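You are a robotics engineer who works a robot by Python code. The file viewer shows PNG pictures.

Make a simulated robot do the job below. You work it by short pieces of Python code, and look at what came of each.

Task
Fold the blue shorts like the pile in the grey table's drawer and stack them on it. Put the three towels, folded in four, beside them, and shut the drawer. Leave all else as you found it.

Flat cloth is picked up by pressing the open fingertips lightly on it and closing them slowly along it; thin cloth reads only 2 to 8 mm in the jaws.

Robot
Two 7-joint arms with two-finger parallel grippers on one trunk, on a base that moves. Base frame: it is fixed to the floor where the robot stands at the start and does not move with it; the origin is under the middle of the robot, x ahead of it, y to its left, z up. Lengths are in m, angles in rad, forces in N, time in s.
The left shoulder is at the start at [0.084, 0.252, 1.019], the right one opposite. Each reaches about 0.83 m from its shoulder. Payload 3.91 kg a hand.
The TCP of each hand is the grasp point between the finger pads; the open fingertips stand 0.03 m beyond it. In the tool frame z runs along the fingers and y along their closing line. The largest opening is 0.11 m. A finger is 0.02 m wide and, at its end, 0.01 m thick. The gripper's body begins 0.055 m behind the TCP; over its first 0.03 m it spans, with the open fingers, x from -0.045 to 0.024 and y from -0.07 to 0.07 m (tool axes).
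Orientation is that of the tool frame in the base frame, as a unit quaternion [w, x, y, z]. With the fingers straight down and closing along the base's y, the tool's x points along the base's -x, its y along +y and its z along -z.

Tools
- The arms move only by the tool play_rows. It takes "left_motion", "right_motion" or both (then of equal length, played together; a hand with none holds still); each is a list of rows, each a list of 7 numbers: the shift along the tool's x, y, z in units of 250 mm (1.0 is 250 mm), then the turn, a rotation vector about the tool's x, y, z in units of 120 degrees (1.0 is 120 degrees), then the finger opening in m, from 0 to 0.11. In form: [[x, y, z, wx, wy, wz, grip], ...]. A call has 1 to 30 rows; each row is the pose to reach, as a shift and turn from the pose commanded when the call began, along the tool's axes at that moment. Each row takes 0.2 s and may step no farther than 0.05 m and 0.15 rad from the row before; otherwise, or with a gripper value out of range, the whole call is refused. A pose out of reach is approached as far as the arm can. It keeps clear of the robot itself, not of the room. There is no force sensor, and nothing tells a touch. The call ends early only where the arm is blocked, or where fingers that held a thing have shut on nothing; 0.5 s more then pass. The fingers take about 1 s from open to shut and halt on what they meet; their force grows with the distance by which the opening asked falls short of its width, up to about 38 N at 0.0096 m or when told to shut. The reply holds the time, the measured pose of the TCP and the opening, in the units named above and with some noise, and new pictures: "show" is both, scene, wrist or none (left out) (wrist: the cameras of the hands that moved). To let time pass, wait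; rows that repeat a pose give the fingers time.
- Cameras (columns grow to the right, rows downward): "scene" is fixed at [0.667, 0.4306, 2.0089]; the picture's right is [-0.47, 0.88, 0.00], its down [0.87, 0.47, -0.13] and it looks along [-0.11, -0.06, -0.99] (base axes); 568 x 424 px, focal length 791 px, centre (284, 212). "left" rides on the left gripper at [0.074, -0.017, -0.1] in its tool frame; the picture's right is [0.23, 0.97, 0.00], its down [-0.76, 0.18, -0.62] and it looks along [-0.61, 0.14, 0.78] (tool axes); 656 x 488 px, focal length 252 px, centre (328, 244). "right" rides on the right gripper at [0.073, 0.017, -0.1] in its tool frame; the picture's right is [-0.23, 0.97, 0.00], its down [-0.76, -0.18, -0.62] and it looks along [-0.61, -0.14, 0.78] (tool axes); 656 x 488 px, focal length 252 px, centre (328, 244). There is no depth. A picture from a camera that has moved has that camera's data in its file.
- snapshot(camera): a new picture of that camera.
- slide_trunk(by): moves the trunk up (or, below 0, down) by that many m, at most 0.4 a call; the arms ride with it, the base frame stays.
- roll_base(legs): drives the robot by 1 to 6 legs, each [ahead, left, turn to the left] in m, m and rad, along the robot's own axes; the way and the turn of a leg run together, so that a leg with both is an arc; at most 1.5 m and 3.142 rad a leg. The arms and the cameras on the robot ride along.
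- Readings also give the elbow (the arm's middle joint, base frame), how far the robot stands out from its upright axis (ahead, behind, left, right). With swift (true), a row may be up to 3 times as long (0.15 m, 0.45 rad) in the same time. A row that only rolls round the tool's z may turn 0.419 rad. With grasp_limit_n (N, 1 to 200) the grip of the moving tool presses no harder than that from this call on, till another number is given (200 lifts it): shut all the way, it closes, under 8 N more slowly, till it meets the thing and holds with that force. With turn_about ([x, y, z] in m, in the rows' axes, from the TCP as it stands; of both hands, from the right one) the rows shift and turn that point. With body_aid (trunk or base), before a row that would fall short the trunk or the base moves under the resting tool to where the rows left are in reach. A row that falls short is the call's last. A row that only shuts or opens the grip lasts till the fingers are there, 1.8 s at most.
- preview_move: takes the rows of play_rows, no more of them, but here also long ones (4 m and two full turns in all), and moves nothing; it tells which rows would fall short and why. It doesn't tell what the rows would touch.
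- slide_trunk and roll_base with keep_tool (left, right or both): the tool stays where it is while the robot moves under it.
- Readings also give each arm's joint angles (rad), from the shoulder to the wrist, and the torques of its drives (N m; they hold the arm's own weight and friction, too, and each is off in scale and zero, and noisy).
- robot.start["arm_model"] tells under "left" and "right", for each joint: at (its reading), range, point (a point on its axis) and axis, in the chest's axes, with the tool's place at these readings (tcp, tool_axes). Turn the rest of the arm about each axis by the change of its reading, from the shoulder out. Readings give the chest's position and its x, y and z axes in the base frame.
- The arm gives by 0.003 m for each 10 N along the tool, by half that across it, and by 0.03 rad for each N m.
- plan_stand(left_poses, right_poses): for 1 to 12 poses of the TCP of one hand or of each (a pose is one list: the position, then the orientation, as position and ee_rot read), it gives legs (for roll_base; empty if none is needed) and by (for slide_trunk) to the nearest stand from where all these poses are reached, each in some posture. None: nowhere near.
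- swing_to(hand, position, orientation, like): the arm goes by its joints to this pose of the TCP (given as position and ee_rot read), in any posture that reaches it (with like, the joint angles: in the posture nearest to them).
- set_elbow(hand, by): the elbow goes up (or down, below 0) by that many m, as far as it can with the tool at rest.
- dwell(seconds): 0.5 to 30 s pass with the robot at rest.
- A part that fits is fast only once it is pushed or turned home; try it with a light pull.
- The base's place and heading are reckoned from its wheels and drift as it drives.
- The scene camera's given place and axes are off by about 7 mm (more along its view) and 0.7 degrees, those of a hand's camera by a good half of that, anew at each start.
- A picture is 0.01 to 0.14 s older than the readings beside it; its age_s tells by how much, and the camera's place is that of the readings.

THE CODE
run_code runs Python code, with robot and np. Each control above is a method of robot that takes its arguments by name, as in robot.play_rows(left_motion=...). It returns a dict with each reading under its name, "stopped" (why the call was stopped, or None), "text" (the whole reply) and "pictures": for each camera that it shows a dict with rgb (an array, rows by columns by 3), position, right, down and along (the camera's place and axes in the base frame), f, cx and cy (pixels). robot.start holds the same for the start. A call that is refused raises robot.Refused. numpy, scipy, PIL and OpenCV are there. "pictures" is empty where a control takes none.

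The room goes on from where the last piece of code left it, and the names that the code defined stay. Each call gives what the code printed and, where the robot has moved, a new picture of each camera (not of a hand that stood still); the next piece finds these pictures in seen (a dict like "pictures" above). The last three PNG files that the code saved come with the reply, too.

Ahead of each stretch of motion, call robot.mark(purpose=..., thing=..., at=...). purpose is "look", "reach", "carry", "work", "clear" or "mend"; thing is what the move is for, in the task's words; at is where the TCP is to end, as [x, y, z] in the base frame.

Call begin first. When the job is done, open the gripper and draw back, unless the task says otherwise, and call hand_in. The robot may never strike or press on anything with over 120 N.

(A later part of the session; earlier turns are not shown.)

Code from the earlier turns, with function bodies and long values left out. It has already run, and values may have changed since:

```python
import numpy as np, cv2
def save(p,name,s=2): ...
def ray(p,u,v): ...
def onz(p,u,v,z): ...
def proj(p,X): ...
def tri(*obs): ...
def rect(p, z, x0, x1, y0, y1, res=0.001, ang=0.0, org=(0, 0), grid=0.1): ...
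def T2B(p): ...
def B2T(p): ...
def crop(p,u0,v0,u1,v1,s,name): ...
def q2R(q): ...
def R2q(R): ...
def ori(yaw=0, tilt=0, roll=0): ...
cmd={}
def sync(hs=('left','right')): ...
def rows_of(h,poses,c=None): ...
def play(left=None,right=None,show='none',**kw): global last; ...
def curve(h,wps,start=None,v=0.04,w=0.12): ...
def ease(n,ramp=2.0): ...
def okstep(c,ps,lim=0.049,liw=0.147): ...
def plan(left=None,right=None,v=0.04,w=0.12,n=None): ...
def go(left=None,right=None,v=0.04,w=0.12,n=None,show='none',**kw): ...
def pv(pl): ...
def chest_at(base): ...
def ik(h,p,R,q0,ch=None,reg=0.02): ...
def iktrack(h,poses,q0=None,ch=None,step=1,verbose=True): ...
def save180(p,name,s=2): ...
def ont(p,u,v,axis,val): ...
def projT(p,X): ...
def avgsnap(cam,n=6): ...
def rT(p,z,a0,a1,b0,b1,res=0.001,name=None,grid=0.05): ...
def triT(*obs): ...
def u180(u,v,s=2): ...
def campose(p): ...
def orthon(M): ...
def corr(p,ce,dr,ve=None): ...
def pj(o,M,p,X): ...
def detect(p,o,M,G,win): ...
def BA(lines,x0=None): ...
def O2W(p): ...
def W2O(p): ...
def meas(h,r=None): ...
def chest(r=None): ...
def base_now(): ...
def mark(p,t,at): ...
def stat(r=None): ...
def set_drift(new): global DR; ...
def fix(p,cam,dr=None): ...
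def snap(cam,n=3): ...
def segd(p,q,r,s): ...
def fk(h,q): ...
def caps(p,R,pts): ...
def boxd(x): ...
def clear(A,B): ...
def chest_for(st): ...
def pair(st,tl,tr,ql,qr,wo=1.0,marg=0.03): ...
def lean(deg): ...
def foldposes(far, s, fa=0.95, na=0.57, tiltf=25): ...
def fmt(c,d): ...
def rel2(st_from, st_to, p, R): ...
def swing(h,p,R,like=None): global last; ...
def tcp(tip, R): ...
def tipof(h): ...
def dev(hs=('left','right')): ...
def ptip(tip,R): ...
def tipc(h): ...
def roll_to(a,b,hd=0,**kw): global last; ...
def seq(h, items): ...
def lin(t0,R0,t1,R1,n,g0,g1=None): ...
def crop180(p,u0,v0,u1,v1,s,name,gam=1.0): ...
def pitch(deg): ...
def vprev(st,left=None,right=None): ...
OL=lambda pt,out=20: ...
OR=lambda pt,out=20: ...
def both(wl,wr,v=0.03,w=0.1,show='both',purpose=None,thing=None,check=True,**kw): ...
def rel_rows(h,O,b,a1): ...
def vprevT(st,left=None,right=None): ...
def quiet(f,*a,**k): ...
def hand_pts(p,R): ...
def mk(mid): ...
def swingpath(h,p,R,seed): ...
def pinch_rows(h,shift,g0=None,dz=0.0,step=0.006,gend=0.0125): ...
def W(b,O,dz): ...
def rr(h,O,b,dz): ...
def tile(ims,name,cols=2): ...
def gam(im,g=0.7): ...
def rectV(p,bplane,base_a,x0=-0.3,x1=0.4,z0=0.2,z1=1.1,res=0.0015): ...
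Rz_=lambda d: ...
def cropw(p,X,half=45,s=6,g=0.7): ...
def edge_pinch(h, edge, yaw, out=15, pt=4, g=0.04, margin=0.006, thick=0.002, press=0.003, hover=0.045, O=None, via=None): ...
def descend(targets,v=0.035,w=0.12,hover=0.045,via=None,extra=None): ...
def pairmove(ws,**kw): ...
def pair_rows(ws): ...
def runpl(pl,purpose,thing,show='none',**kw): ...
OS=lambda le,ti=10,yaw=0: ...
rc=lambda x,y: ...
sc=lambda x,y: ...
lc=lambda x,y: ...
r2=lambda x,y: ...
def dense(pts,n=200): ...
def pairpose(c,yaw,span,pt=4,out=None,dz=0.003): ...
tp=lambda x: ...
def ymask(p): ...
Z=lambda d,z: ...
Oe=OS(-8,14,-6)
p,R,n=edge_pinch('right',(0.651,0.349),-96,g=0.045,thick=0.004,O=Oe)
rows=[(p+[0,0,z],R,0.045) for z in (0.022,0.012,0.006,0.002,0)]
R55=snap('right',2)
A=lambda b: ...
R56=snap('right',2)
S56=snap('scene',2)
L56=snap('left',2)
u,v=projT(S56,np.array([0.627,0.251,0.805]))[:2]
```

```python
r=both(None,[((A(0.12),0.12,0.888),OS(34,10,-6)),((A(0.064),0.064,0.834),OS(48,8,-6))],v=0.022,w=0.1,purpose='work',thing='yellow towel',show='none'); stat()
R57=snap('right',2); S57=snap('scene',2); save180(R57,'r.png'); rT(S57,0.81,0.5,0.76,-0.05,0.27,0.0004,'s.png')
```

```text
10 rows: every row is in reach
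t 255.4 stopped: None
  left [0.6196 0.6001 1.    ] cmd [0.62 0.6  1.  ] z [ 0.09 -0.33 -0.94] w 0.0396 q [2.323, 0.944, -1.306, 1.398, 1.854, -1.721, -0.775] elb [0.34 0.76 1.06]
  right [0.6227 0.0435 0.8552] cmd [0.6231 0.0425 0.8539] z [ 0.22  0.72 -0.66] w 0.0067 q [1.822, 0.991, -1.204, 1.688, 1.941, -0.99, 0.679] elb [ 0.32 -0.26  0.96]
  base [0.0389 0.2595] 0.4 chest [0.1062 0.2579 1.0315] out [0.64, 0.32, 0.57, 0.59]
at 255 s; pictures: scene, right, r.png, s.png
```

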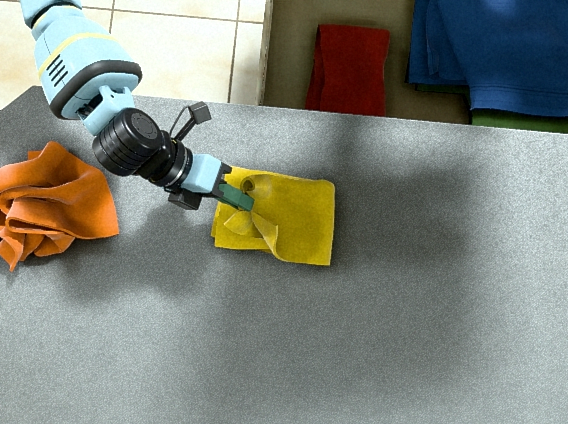

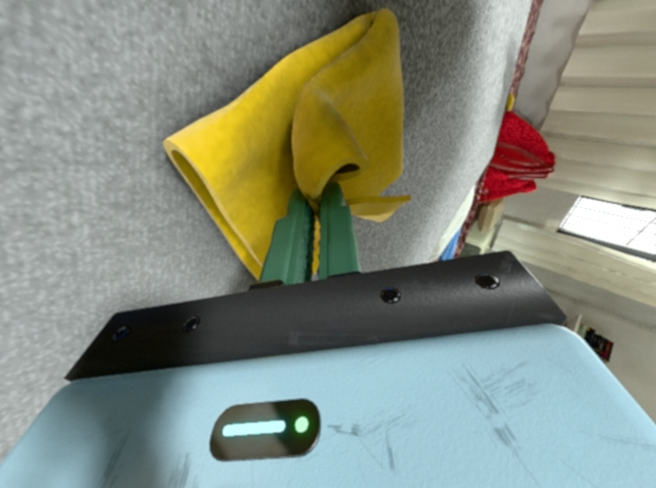

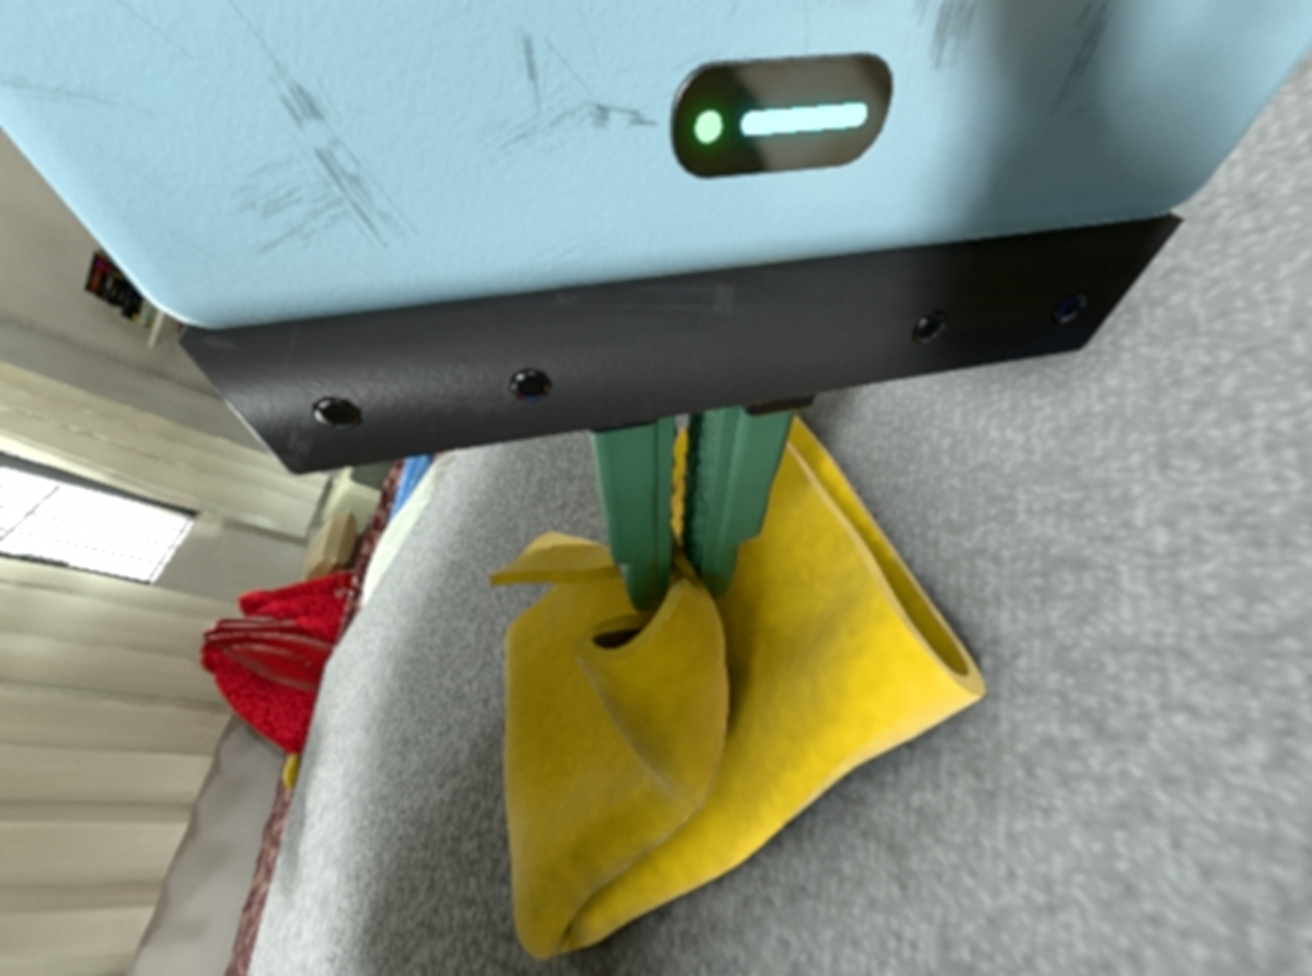

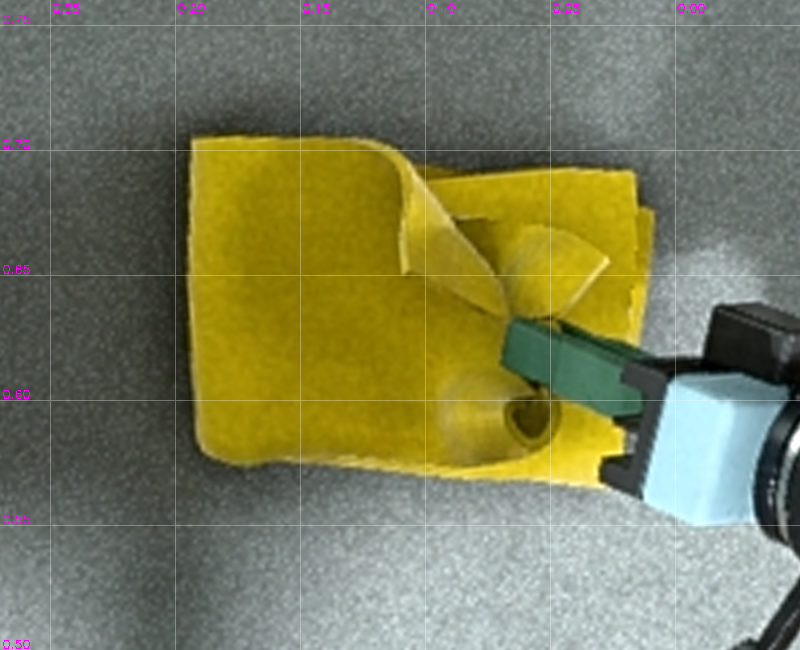

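```python
t0=tipc('right'); R0=cmd['right'][1]
T=lambda b,z:(A(b),b,z)
it=lin(t0,R0,T(0.045,0.828),OS(44,8,-6),2,0.0)+[(T(0.045,0.827),OS(42,8,-6),0.02),(T(0.044,0.826),OS(40,8,-6),0.02)]
it+=lin(T(0.044,0.826),OS(40,8,-6),T(-0.008,0.822),OS(12,8,-6),5,0.02)+lin(T(-0.008,0.822),OS(12,8,-6),T(0.0,0.885),OS(4,8,-6),3,0.03)
r=runpl({'right':seq('right',it)},'clear','yellow towel'); stat()
R58=snap('right',2); S58=snap('scene',3); save180(R58,'r.png'); rT(S58,0.81,0.5,0.76,-0.05,0.27,0.0004,'s.png'); rT(R58,0.812,0.5,0.76,-0.05,0.27,0.0004,'rr.png')
```

```text
12 rows: every row is in reach
t 258.4 stopped: None
  left [0.6197 0.5999 0.9998] cmd [0.62 0.6  1.  ] z [ 0.09 -0.33 -0.94] w 0.0396 q [2.323, 0.944, -1.306, 1.398, 1.854, -1.721, -0.775] elb [0.34 0.76 1.06]
  right [ 0.6206 -0.0008  0.9163] cmd [ 0.6204 -0.0016  0.9146] z [ 0.15  0.06 -0.99] w 0.0296 q [2.243, 0.824, -1.415, 1.656, 1.564, -1.63, 0.942] elb [ 0.37 -0.22  1.04]
  base [0.0389 0.2595] 0.4 chest [0.1063 0.2577 1.0313] out [0.64, 0.32, 0.57, 0.55]
at 258 s; pictures: scene, right, r.png, s.png, rr.png
```

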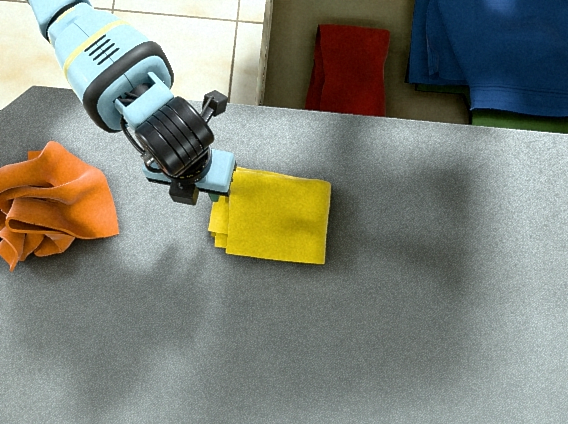

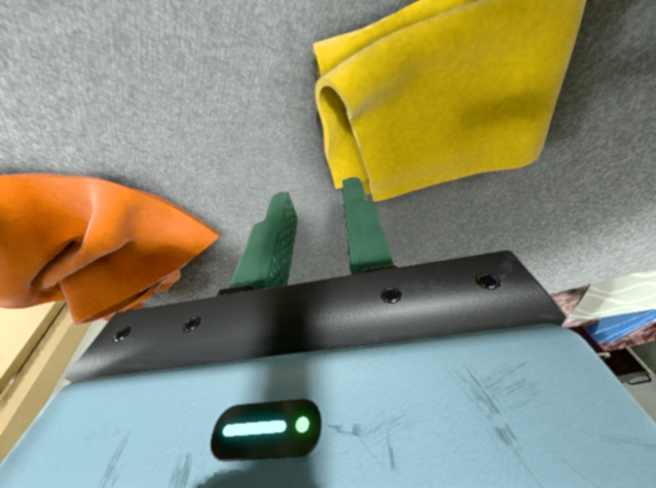

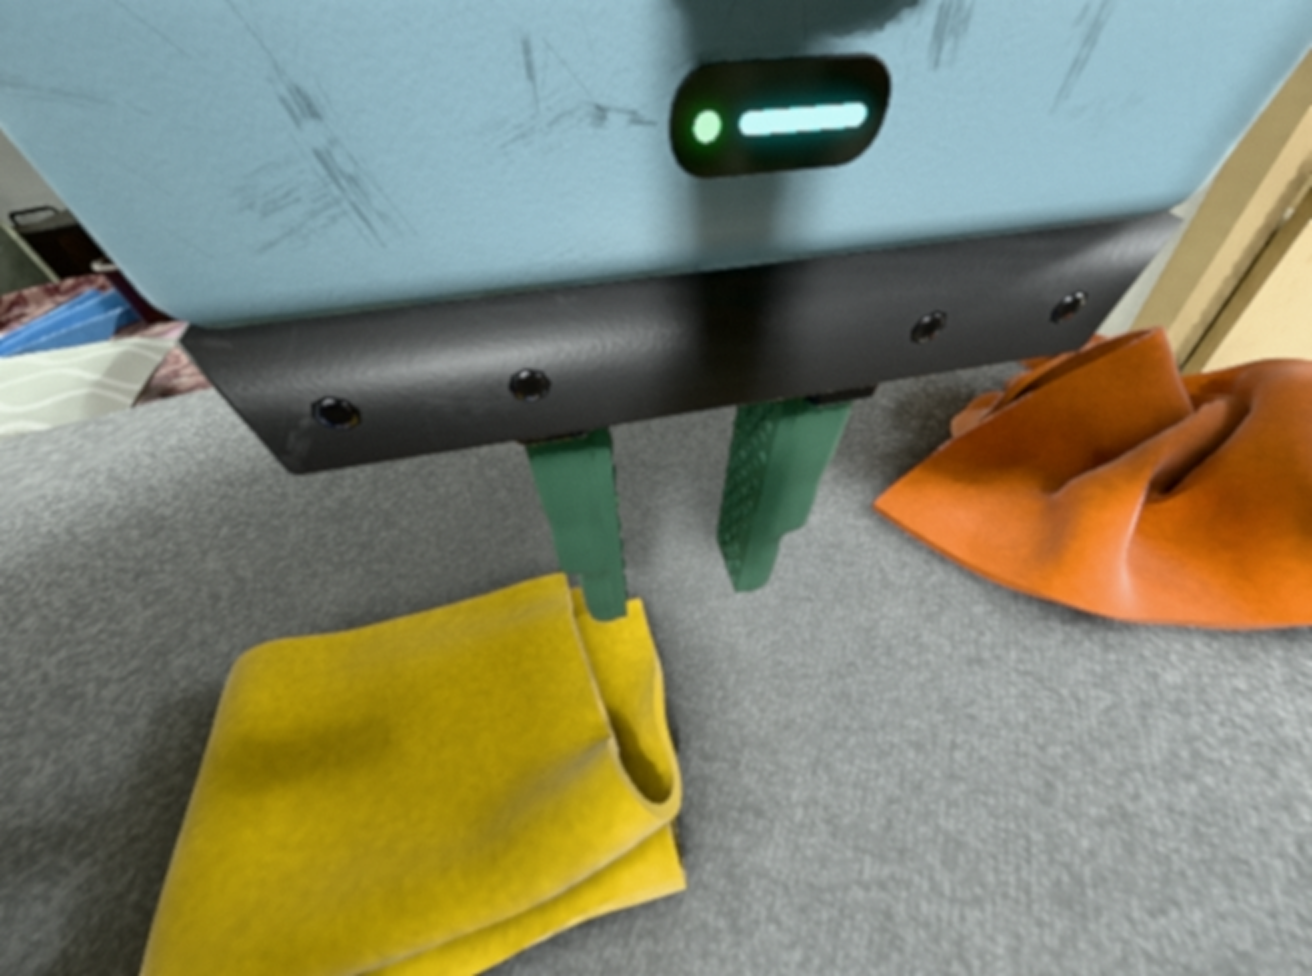

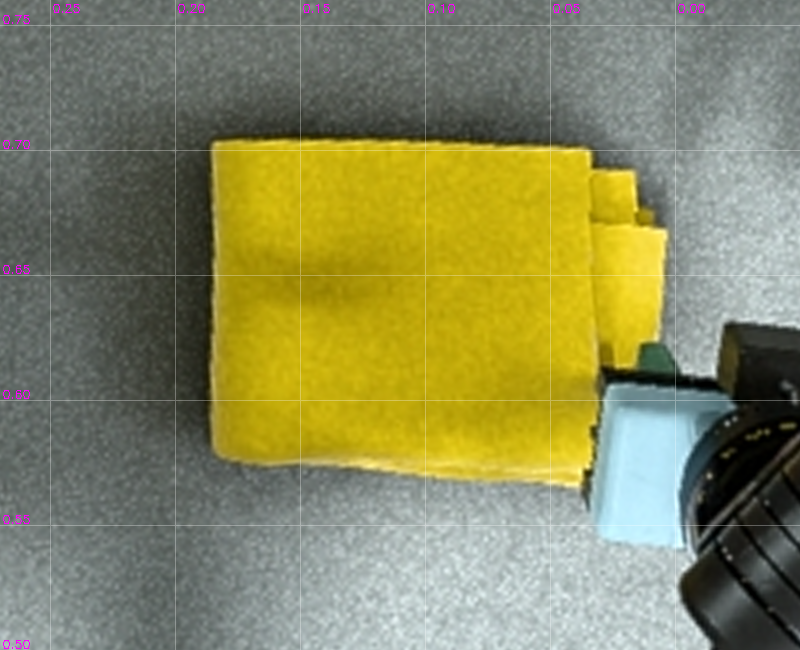

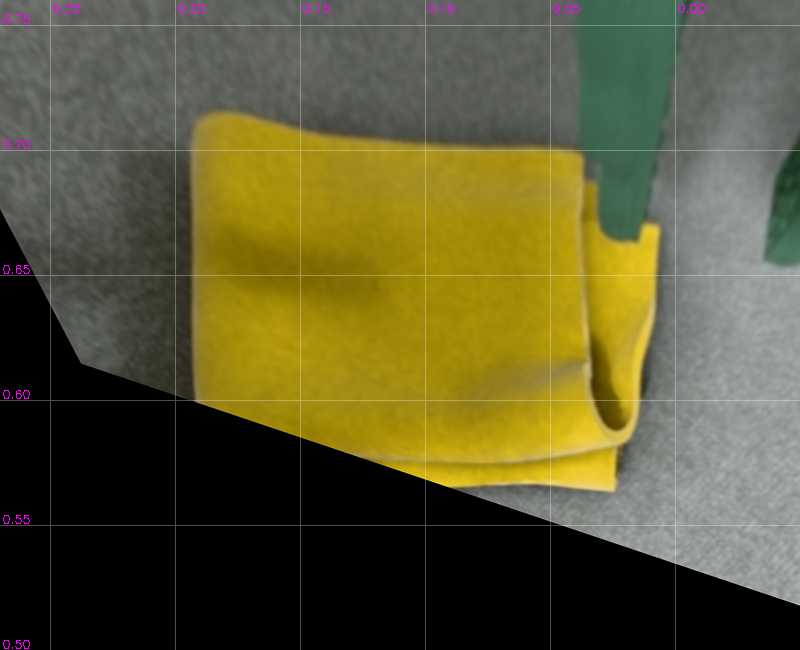

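```python
p,R,n=edge_pinch('right',(0.640,0.187),-90,g=0.056,margin=0.008,thick=0.0065,O=OS(-11,3,0)); print(p)
pl=descend({'right':(p,R,0.056)},hover=0.045,via={'right':[(np.array([0.63,0.09,0.915]),OS(-4,5,-3),0.05)]})
r=runpl(pl,'reach','yellow towel'); dev(('right',))
R59=snap('right',2)
if r and not r['stopped']:
    r=play(right=pinch_rows('right',n*0.013,gend=0.018)); dev(('right',))
R60=snap('right',2); tile([R59['rgb'][::-1,::-1],R60['rgb'][::-1,::-1]],'r.png')
```

```text
[0.6384 0.1727 0.8308]
11 rows: every row is in reach
right tip [0.6397 0.1683 0.8048] dev mm [-0.4  1.3  3.8] rot [ 0.001 -0.004 -0.   ] w 0.057 tq [15.26, -0.05, 6.64, -0.15, -0.23, 0.14, -0.14]
right tip [0.64   0.1573 0.8082] dev mm [-0.2  3.2  7.3] rot [ 0.004 -0.008  0.002] w 0.0107 tq [12.29, 2.4, 4.36, -0.71, -0.42, -0.4, -0.06]
at 263 s; pictures: scene, right, r.png
```

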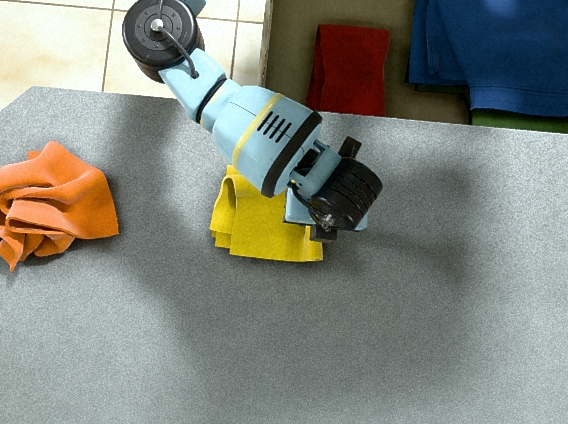

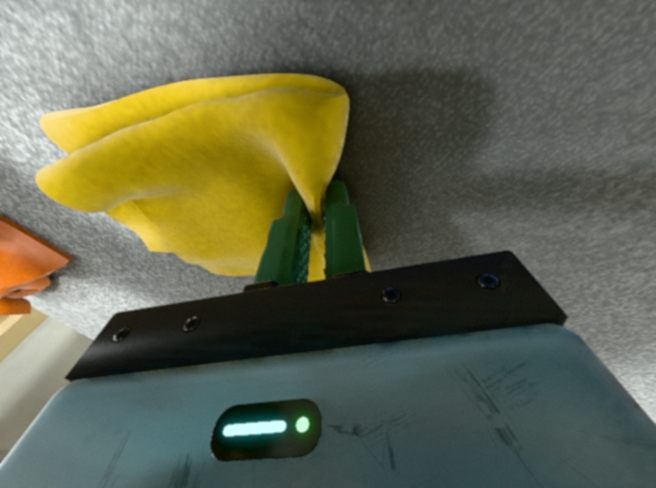

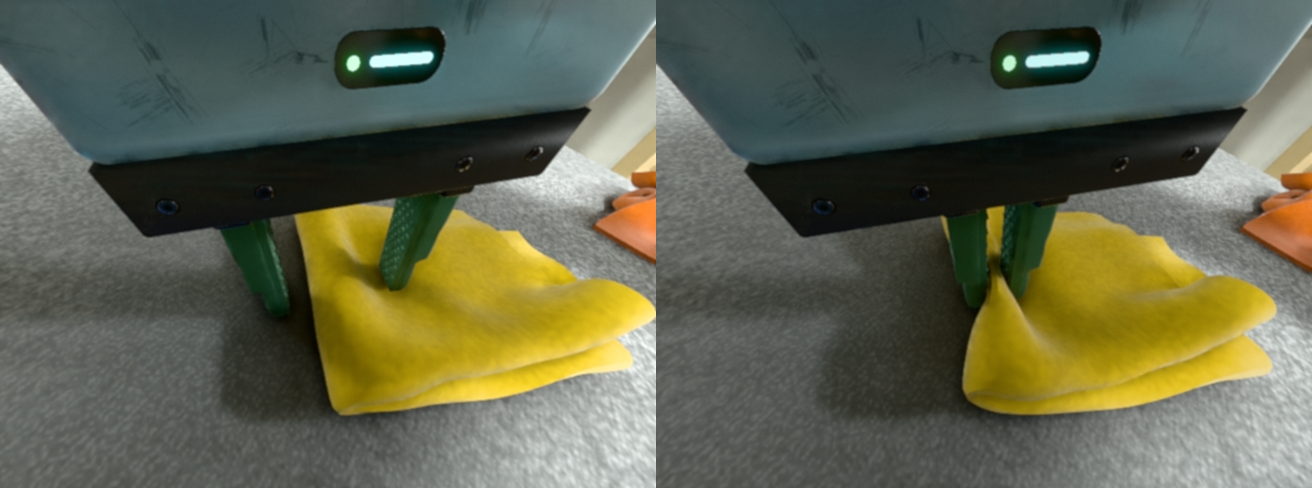

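```python
r=both(None,[((0.632,0.21,0.84),OS(-14,3,12)),((0.585,0.252,0.845),OS(-16,0,52)),((0.505,0.24,0.845),OS(-16,0,88)),((0.43,0.205,0.835),OS(-16,0,96))],v=0.025,w=0.11,purpose='carry',thing='yellow towel',show='none'); stat()
R61=snap('right',2); S61=snap('scene',3); save180(R61,'r.png'); rT(S61,0.81,0.36,0.70,0.03,0.37,0.0005,'s.png')
```

```text
20 rows: every row is in reach
t 267.4 stopped: None
  left [0.6198 0.5999 1.0001] cmd [0.62 0.6  1.  ] z [ 0.09 -0.33 -0.94] w 0.0396 q [2.313, 0.948, -1.311, 1.401, 1.852, -1.712, -0.777] elb [0.34 0.76 1.06]
  right [0.421  0.2044 0.8648] cmd [0.4218 0.2041 0.8638] z [ 0.28  0.03 -0.96] w 0.0085 q [2.234, 0.421, -1.546, 2.314, 1.372, -1.632, 0.216] elb [ 0.44 -0.1   1.04]
  base [0.0389 0.2595] 0.4 chest [0.1054 0.258  1.0361] out [0.64, 0.32, 0.58, 0.42]
at 267 s; pictures: scene, right, r.png, s.png
```

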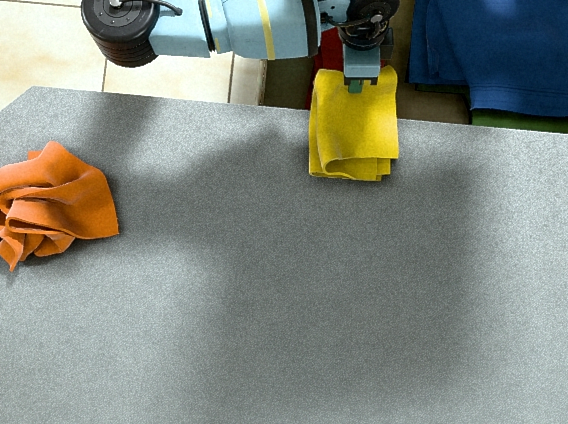

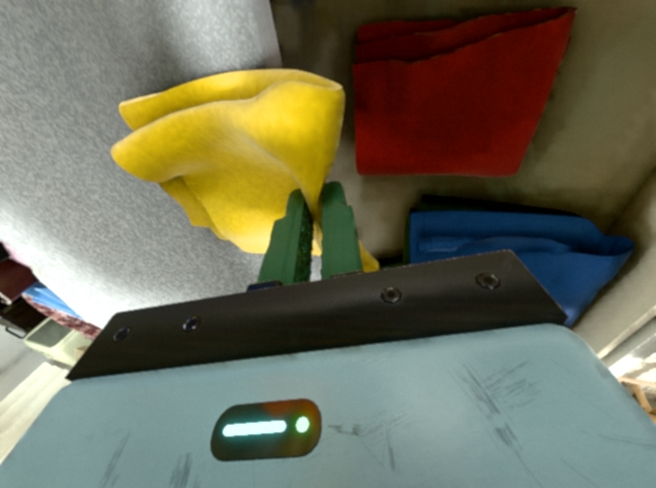

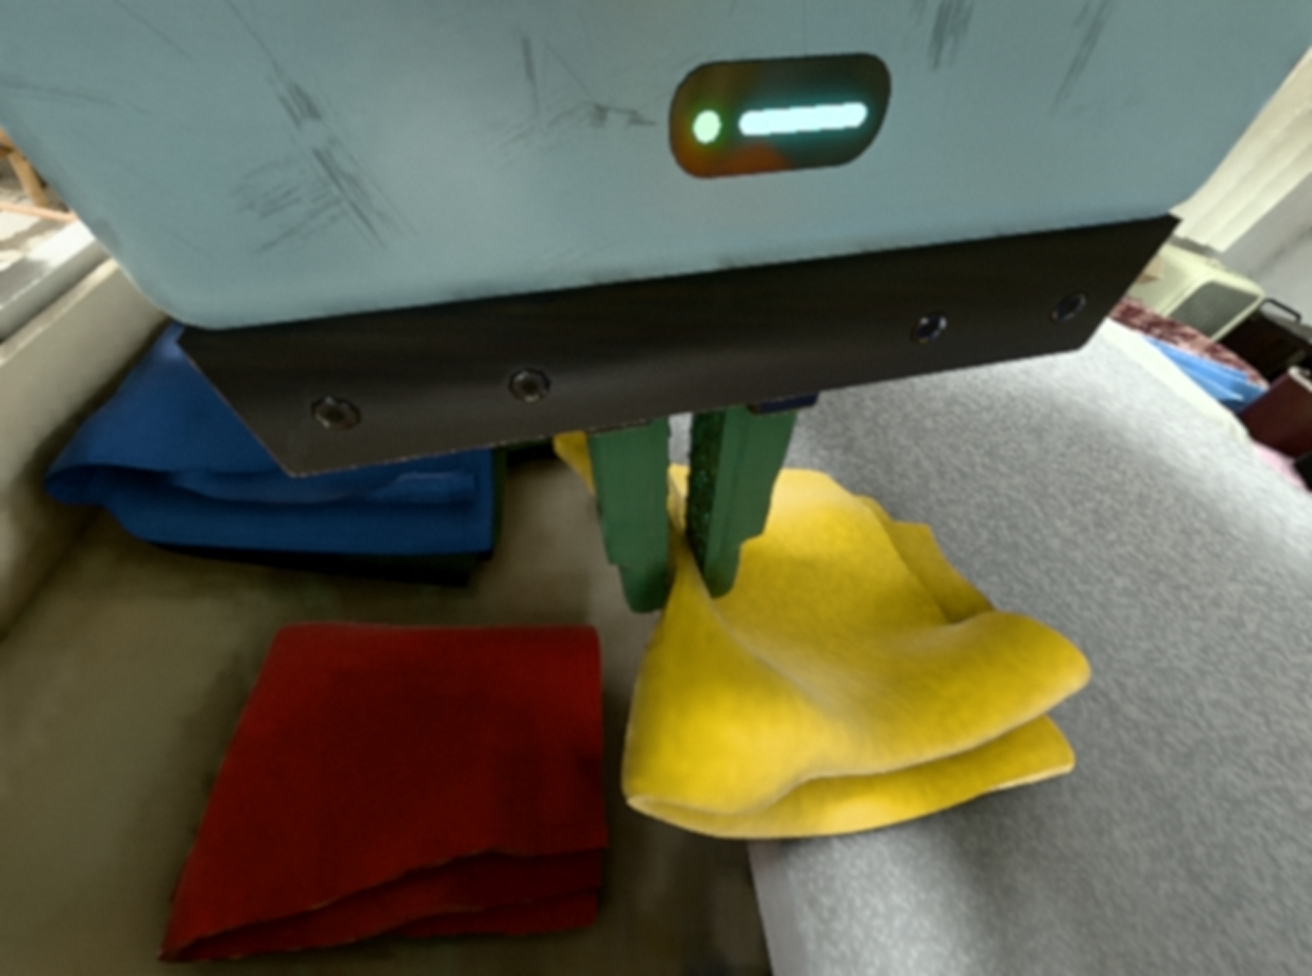

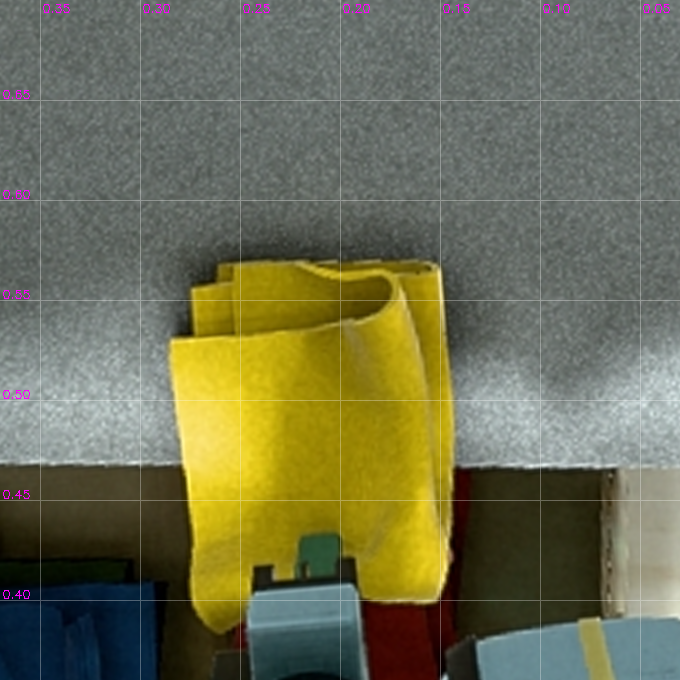

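```python
rT(R61,0.68,0.22,0.50,0.08,0.32,0.0005,'rr.png')
r=both(None,[((0.385,0.197,0.80),OS(-17,0,93)),((0.35,0.192,0.745),OS(-18,0,91)),((0.328,0.191,0.718),OS(-19,0,90)),((0.308,0.191,0.712),OS(-20,0,90))],v=0.018,w=0.1,purpose='carry',thing='yellow towel',show='none'); stat()
R62=snap('right',2); S62=snap('scene',3); save180(R62,'r.png'); rT(S62,0.70,0.22,0.56,0.03,0.37,0.0005,'s.png')
```

```text
12 rows: right hand would fall short: row 8, 9, 10, 11, 12 (row 8: joint 4 at its end (1 is at the shoulder); short by 0.009 m and 0.0 rad; the last pose is in reach with the trunk moved by 0.05 m; with body_aid the robot looks for a place from which the rows are in reach)
t 267.4 stopped: None
  left [0.6198 0.5999 1.0001] cmd [0.62 0.6  1.  ] z [ 0.09 -0.33 -0.94] w 0.0396 q [2.313, 0.948, -1.311, 1.401, 1.852, -1.712, -0.777] elb [0.34 0.76 1.06]
  right [0.421  0.2044 0.8648] cmd [0.4218 0.2041 0.8638] z [ 0.28  0.03 -0.96] w 0.0085 q [2.234, 0.421, -1.546, 2.314, 1.372, -1.632, 0.216] elb [ 0.44 -0.1   1.04]
  base [0.0389 0.2595] 0.4 chest [0.1054 0.258  1.0361] out [0.64, 0.32, 0.58, 0.42]
at 267 s; pictures: scene, rr.png, r.png, s.png
```

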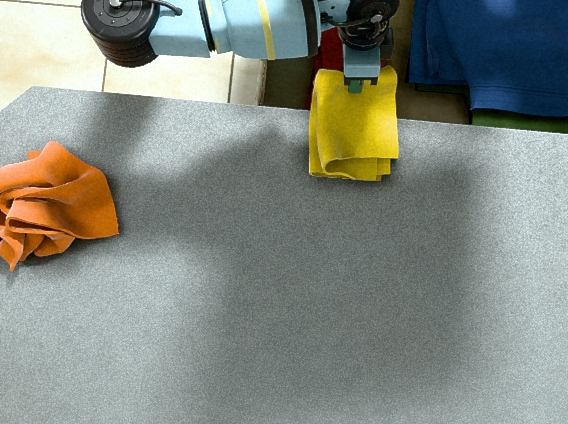

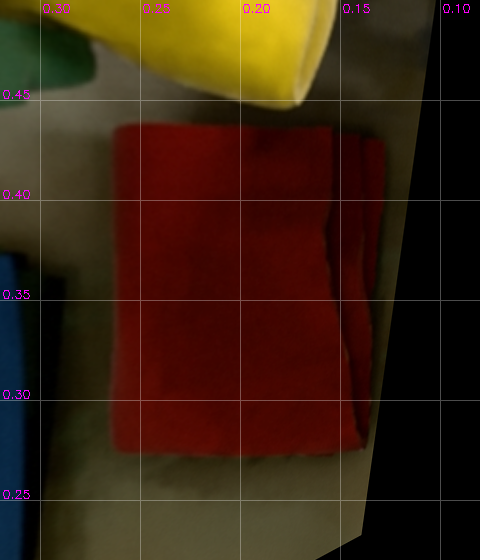

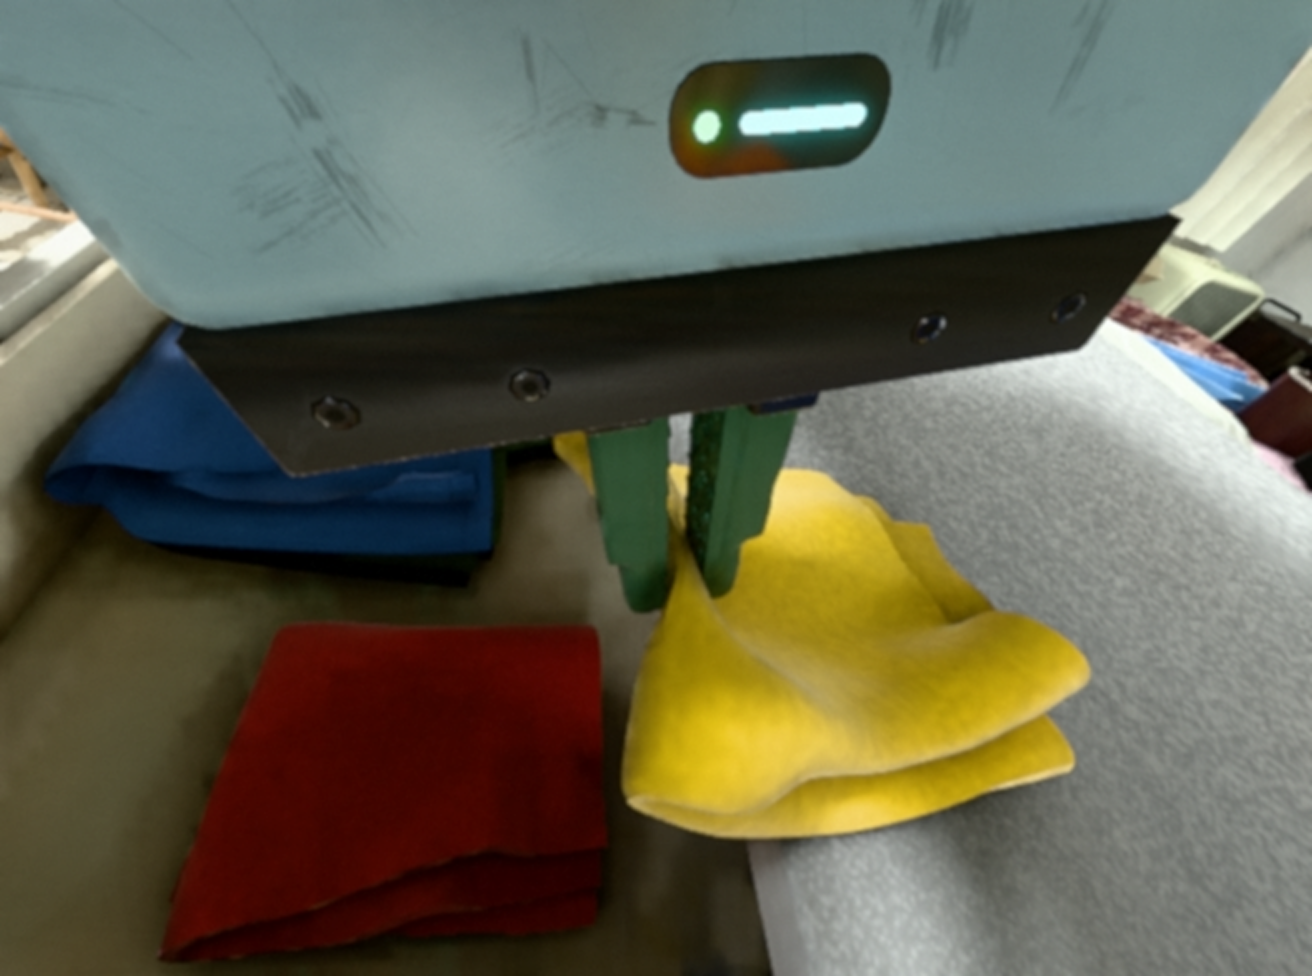

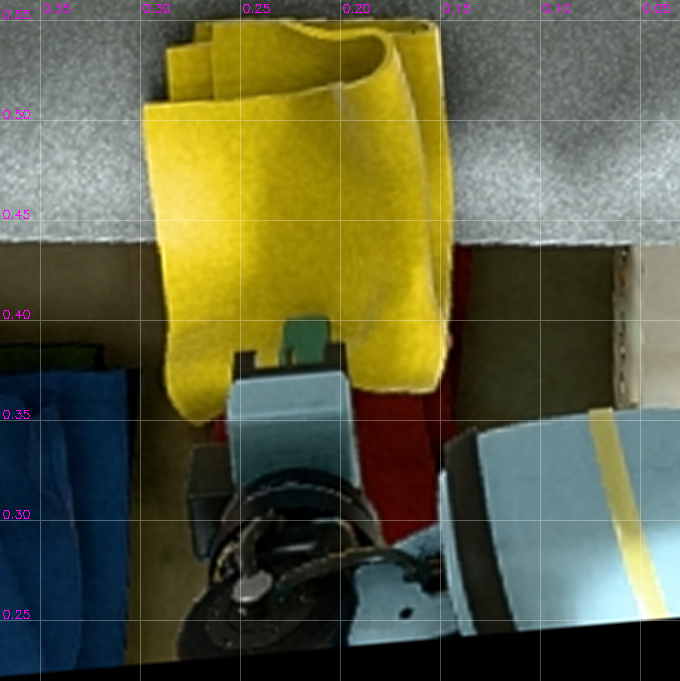

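```python
r=both(None,[((0.385,0.197,0.80),OS(-14,-3,93)),((0.35,0.193,0.745),OS(-12,-6,91)),((0.328,0.192,0.718),OS(-11,-7,90)),((0.306,0.192,0.712),OS(-10,-8,90))],v=0.018,w=0.1,purpose='carry',thing='yellow towel',show='none'); stat()
R62=snap('right',2); S62=snap('scene',3); save180(R62,'r.png'); rT(S62,0.70,0.22,0.56,0.03,0.37,0.0005,'s.png')
```

```text
12 rows: every row is in reach
t 270.1 stopped: None
  left [0.6197 0.5999 1.0003] cmd [0.62 0.6  1.  ] z [ 0.09 -0.33 -0.94] w 0.0396 q [2.314, 0.946, -1.309, 1.401, 1.852, -1.714, -0.777] elb [0.34 0.76 1.06]
  right [0.3011 0.1963 0.7422] cmd [0.3008 0.1962 0.7413] z [ 0.17 -0.14 -0.98] w 0.0085 q [2.004, 0.183, -1.855, 2.44, 1.182, -1.719, 0.731] elb [ 0.45 -0.03  0.96]
  base [0.0389 0.2595] 0.4 chest [0.1057 0.258  1.035 ] out [0.64, 0.32, 0.57, 0.36]
at 270 s; pictures: scene, right, r.png, s.png
```

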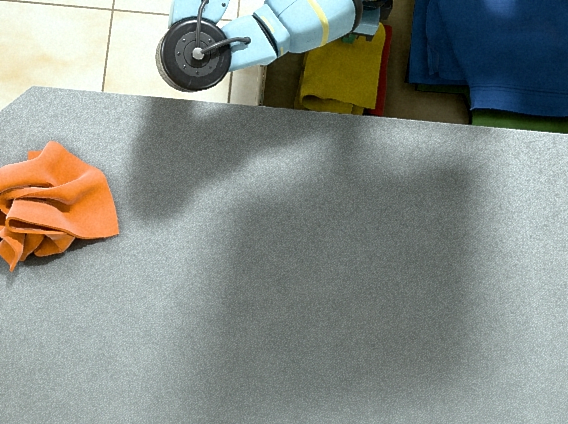

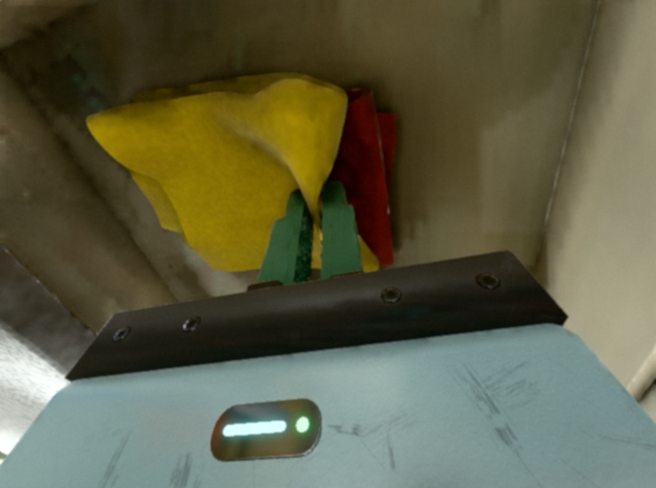

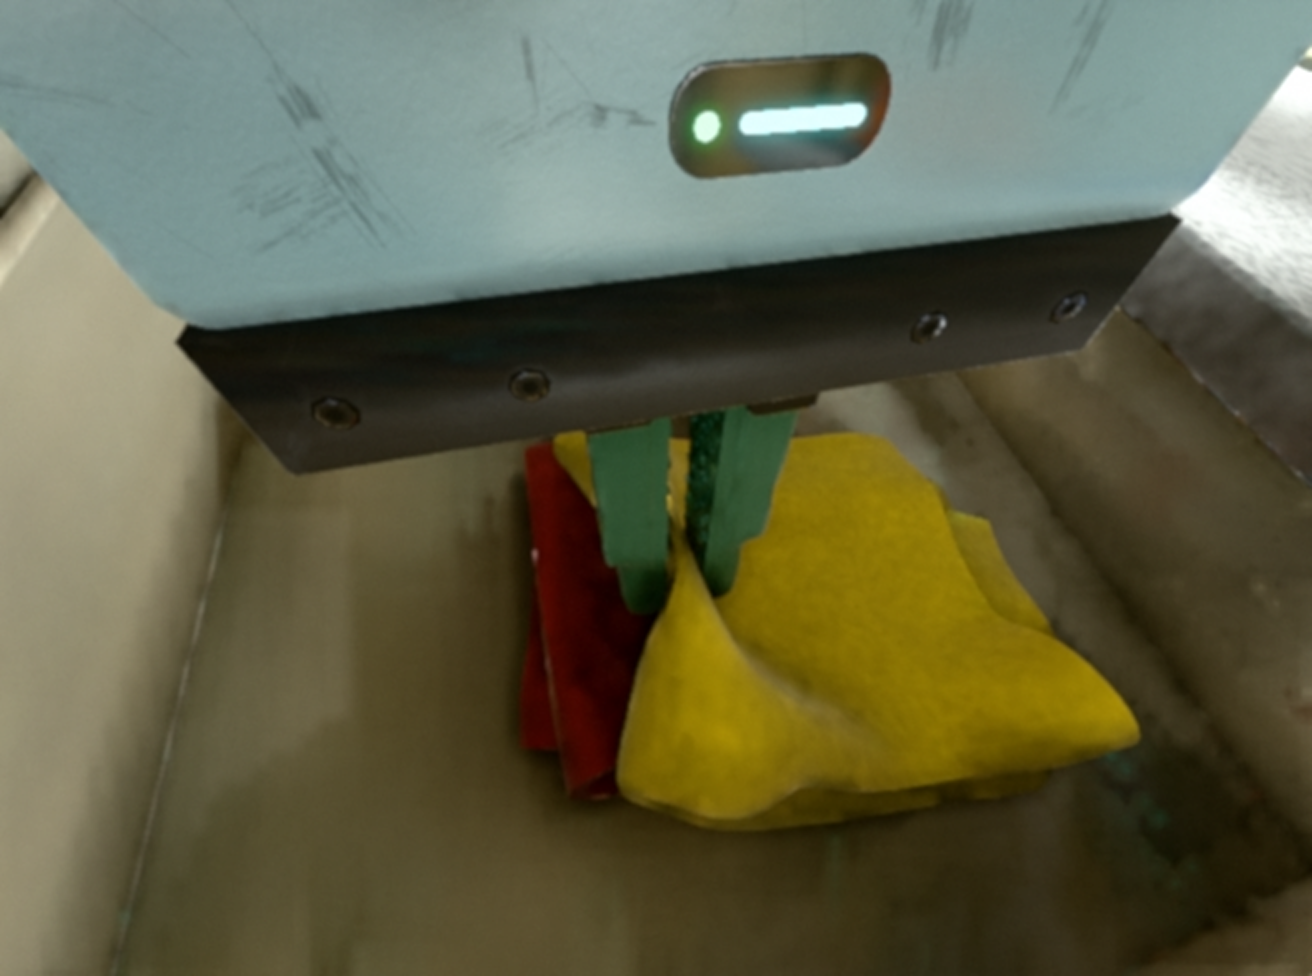

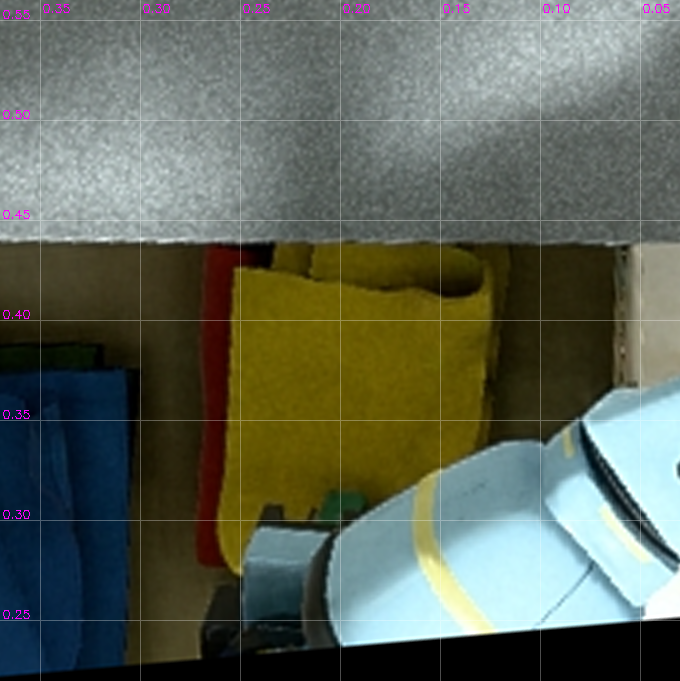

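```python
Of=OS(-10,-8,92)
it=[((0.301,0.196,0.706),Of,0.0),((0.299,0.197,0.703),Of,0.0),((0.298,0.197,0.703),Of,0.02),((0.296,0.197,0.704),Of,0.034),((0.295,0.197,0.707),Of,0.04)]
it+=lin((0.295,0.197,0.707),Of,(0.305,0.195,0.75),OS(-6,-8,92),3,0.04)
it+=lin((0.305,0.195,0.75),OS(-6,-8,92),(0.39,0.17,0.86),OS(-2,-4,88),4,0.04)
r=runpl({'right':seq('right',it)},'clear','yellow towel'); stat()
R63=snap('right',3); S63=snap('scene',3); save180(R63,'r.png'); rT(R63,0.70,0.22,0.50,0.05,0.33,0.0005,'rr.png'); rT(S63,0.803,0.50,0.82,-0.38,-0.06,0.0004,'s.png')
```

```text
12 rows: every row is in reach
t 273.7 stopped: None
  left [0.6197 0.5999 1.0002] cmd [0.62 0.6  1.  ] z [ 0.09 -0.33 -0.94] w 0.0396 q [2.314, 0.946, -1.309, 1.401, 1.852, -1.714, -0.777] elb [0.34 0.76 1.06]
  right [0.3887 0.1725 0.8898] cmd [0.389  0.1721 0.8899] z [ 0.03 -0.07 -1.  ] w 0.04 q [2.229, 0.466, -1.426, 2.286, 1.707, -1.745, 0.291] elb [ 0.43 -0.12  1.05]
  base [0.0389 0.2595] 0.4 chest [0.1056 0.258  1.0351] out [0.64, 0.32, 0.58, 0.44]
at 274 s; pictures: scene, right, r.png, rr.png, s.png
```

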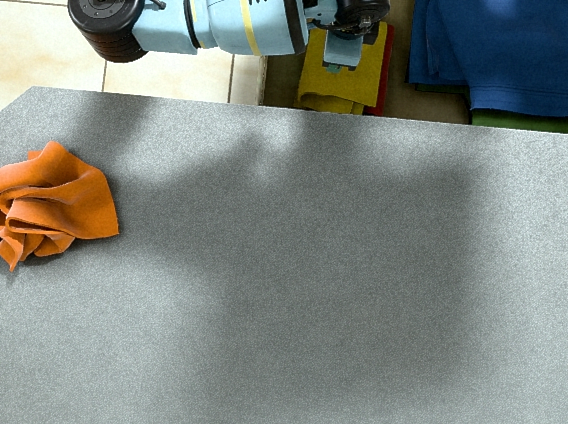

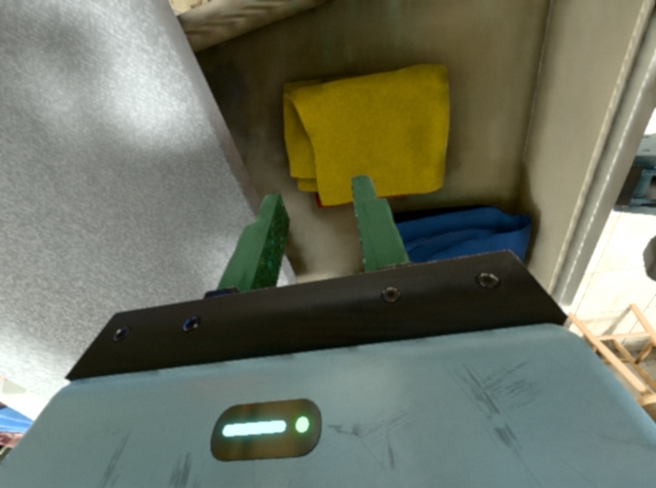

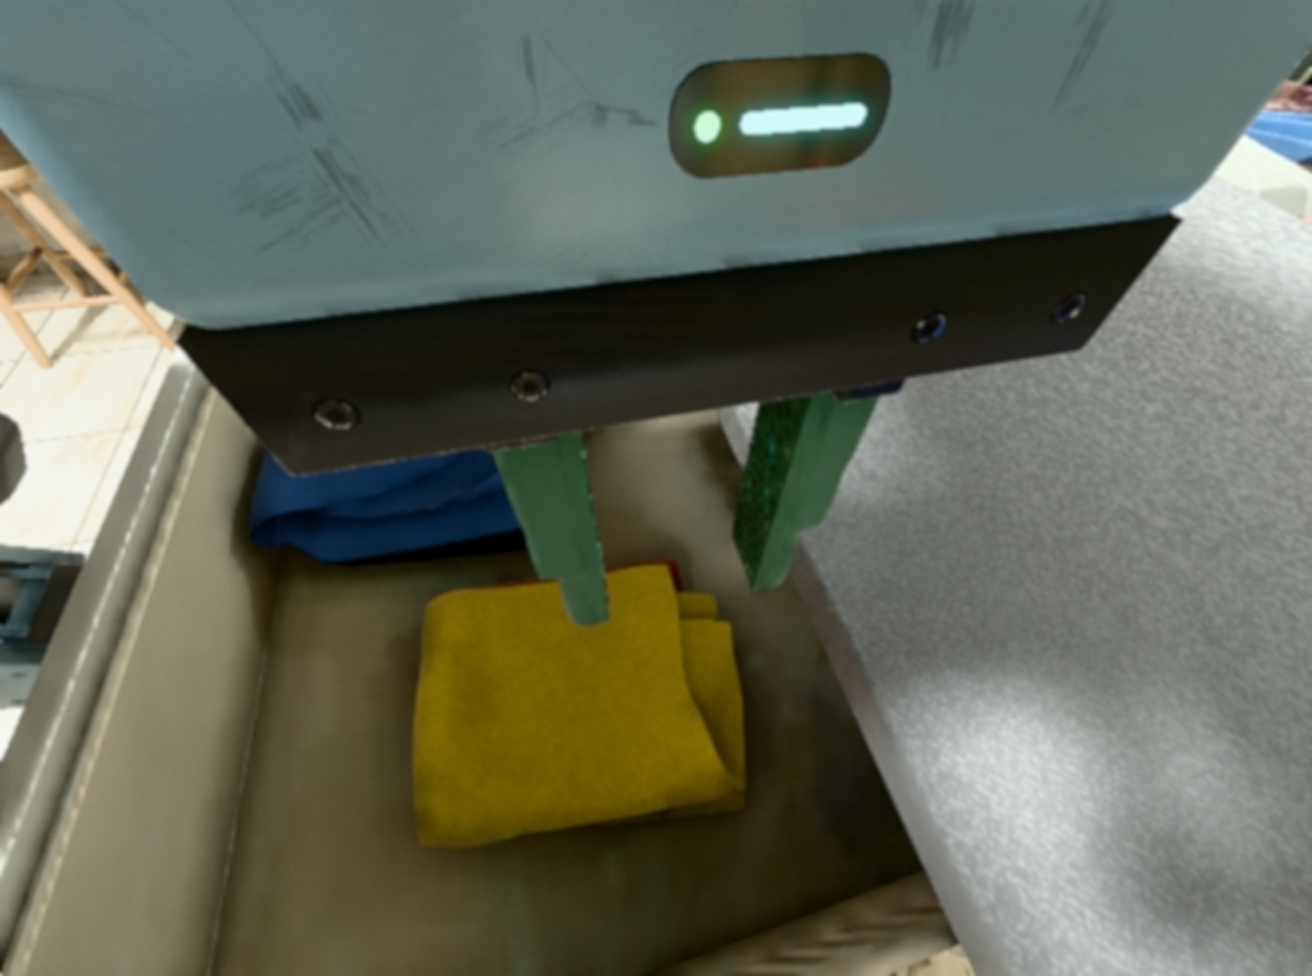

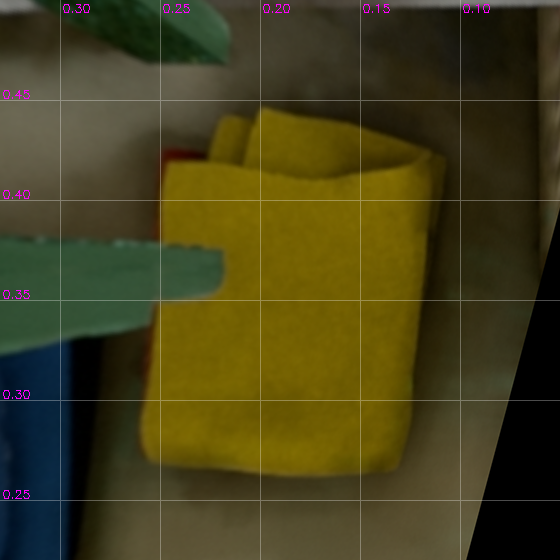

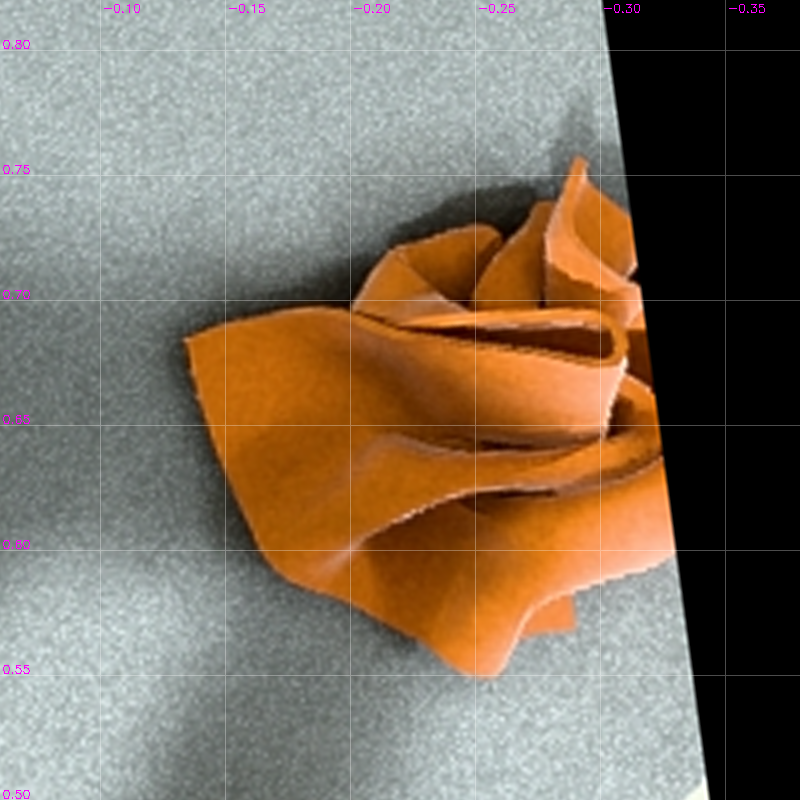

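```python
print([j['range'] for j in robot.start['arm_model']['right']['joints']] if 'joints' in robot.start['arm_model']['right'] else robot.start['arm_model']['right'].keys())
O1=np.array([0.685,-0.134]); eo=np.array([np.cos(np.radians(-75)),np.sin(np.radians(-75))])
Oo=Rz_(-165)*lean(0)*pitch(5)*ori(90,12,0)
print(Oo.as_matrix().round(2))
p,R,n=edge_pinch('right',O1+0.022*eo,-165,g=0.04,O=Oo); print(p,n)
pl=plan(right=[(np.array([0.53,0.05,0.93]),ori(15,8,0),0.04),(np.array([0.64,-0.09,0.91]),ori(-50,10,0),0.04),(p+[0,0,0.045],R,0.04)],v=0.04,w=0.14)
q=pv(pl); print(robot.preview_move(right_motion=rows_of('right',[x for x in pl['right'][::3]]+[(p,R,0.04)]))['text'])
```

```text
dict_keys(['at', 'range', 'point', 'axis', 'slides', 'tcp', 'tool_axes'])
[[-0.27  0.96 -0.03]
 [ 0.94  0.26 -0.22]
 [-0.21 -0.09 -0.97]]
[ 0.678  -0.1522  0.8274] [-0.9659 -0.2588  0.    ]
22 rows: every row is in reach
every row is in reach
at 274 s; pictures: scene
```

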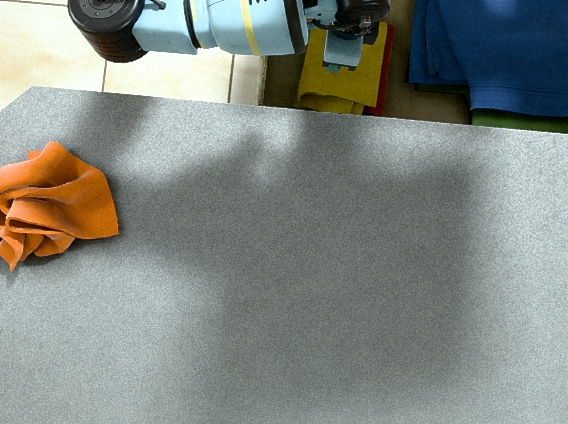

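```python
mark('reach','orange towel',p); r=play(**pl); stat()
R64=snap('right',3); save180(R64,'r.png'); rT(R64,0.800,0.58,0.76,-0.26,-0.08,0.00025,'rr.png',grid=0.02)
print(robot.start['arm_model']['right']['range'])
```

```text
t 279.1 stopped: None
  left [0.6197 0.5999 1.0002] cmd [0.62 0.6  1.  ] z [ 0.09 -0.33 -0.94] w 0.0396 q [2.313, 0.946, -1.309, 1.401, 1.852, -1.712, -0.777] elb [0.34 0.76 1.06]
  right [ 0.6779 -0.1513  0.874 ] cmd [ 0.678  -0.1522  0.8724] z [-0.03 -0.22 -0.98] w 0.04 q [2.197, 0.744, -1.503, 1.124, 1.353, -1.763, 1.651] elb [ 0.39 -0.2   1.03]
  base [0.0389 0.2595] 0.4 chest [0.1052 0.2582 1.0357] out [0.7, 0.32, 0.58, 0.52]
[[-1.15192, 2.96706], [-0.40143, 2.56563], [-2.56563, 2.56563], [0.03491, 2.51327], [-2.86234, 2.86234], [-2.00713, 2.00713], [-3.00197, 3.00197]]
at 279 s; pictures: scene, right, r.png, rr.png
```

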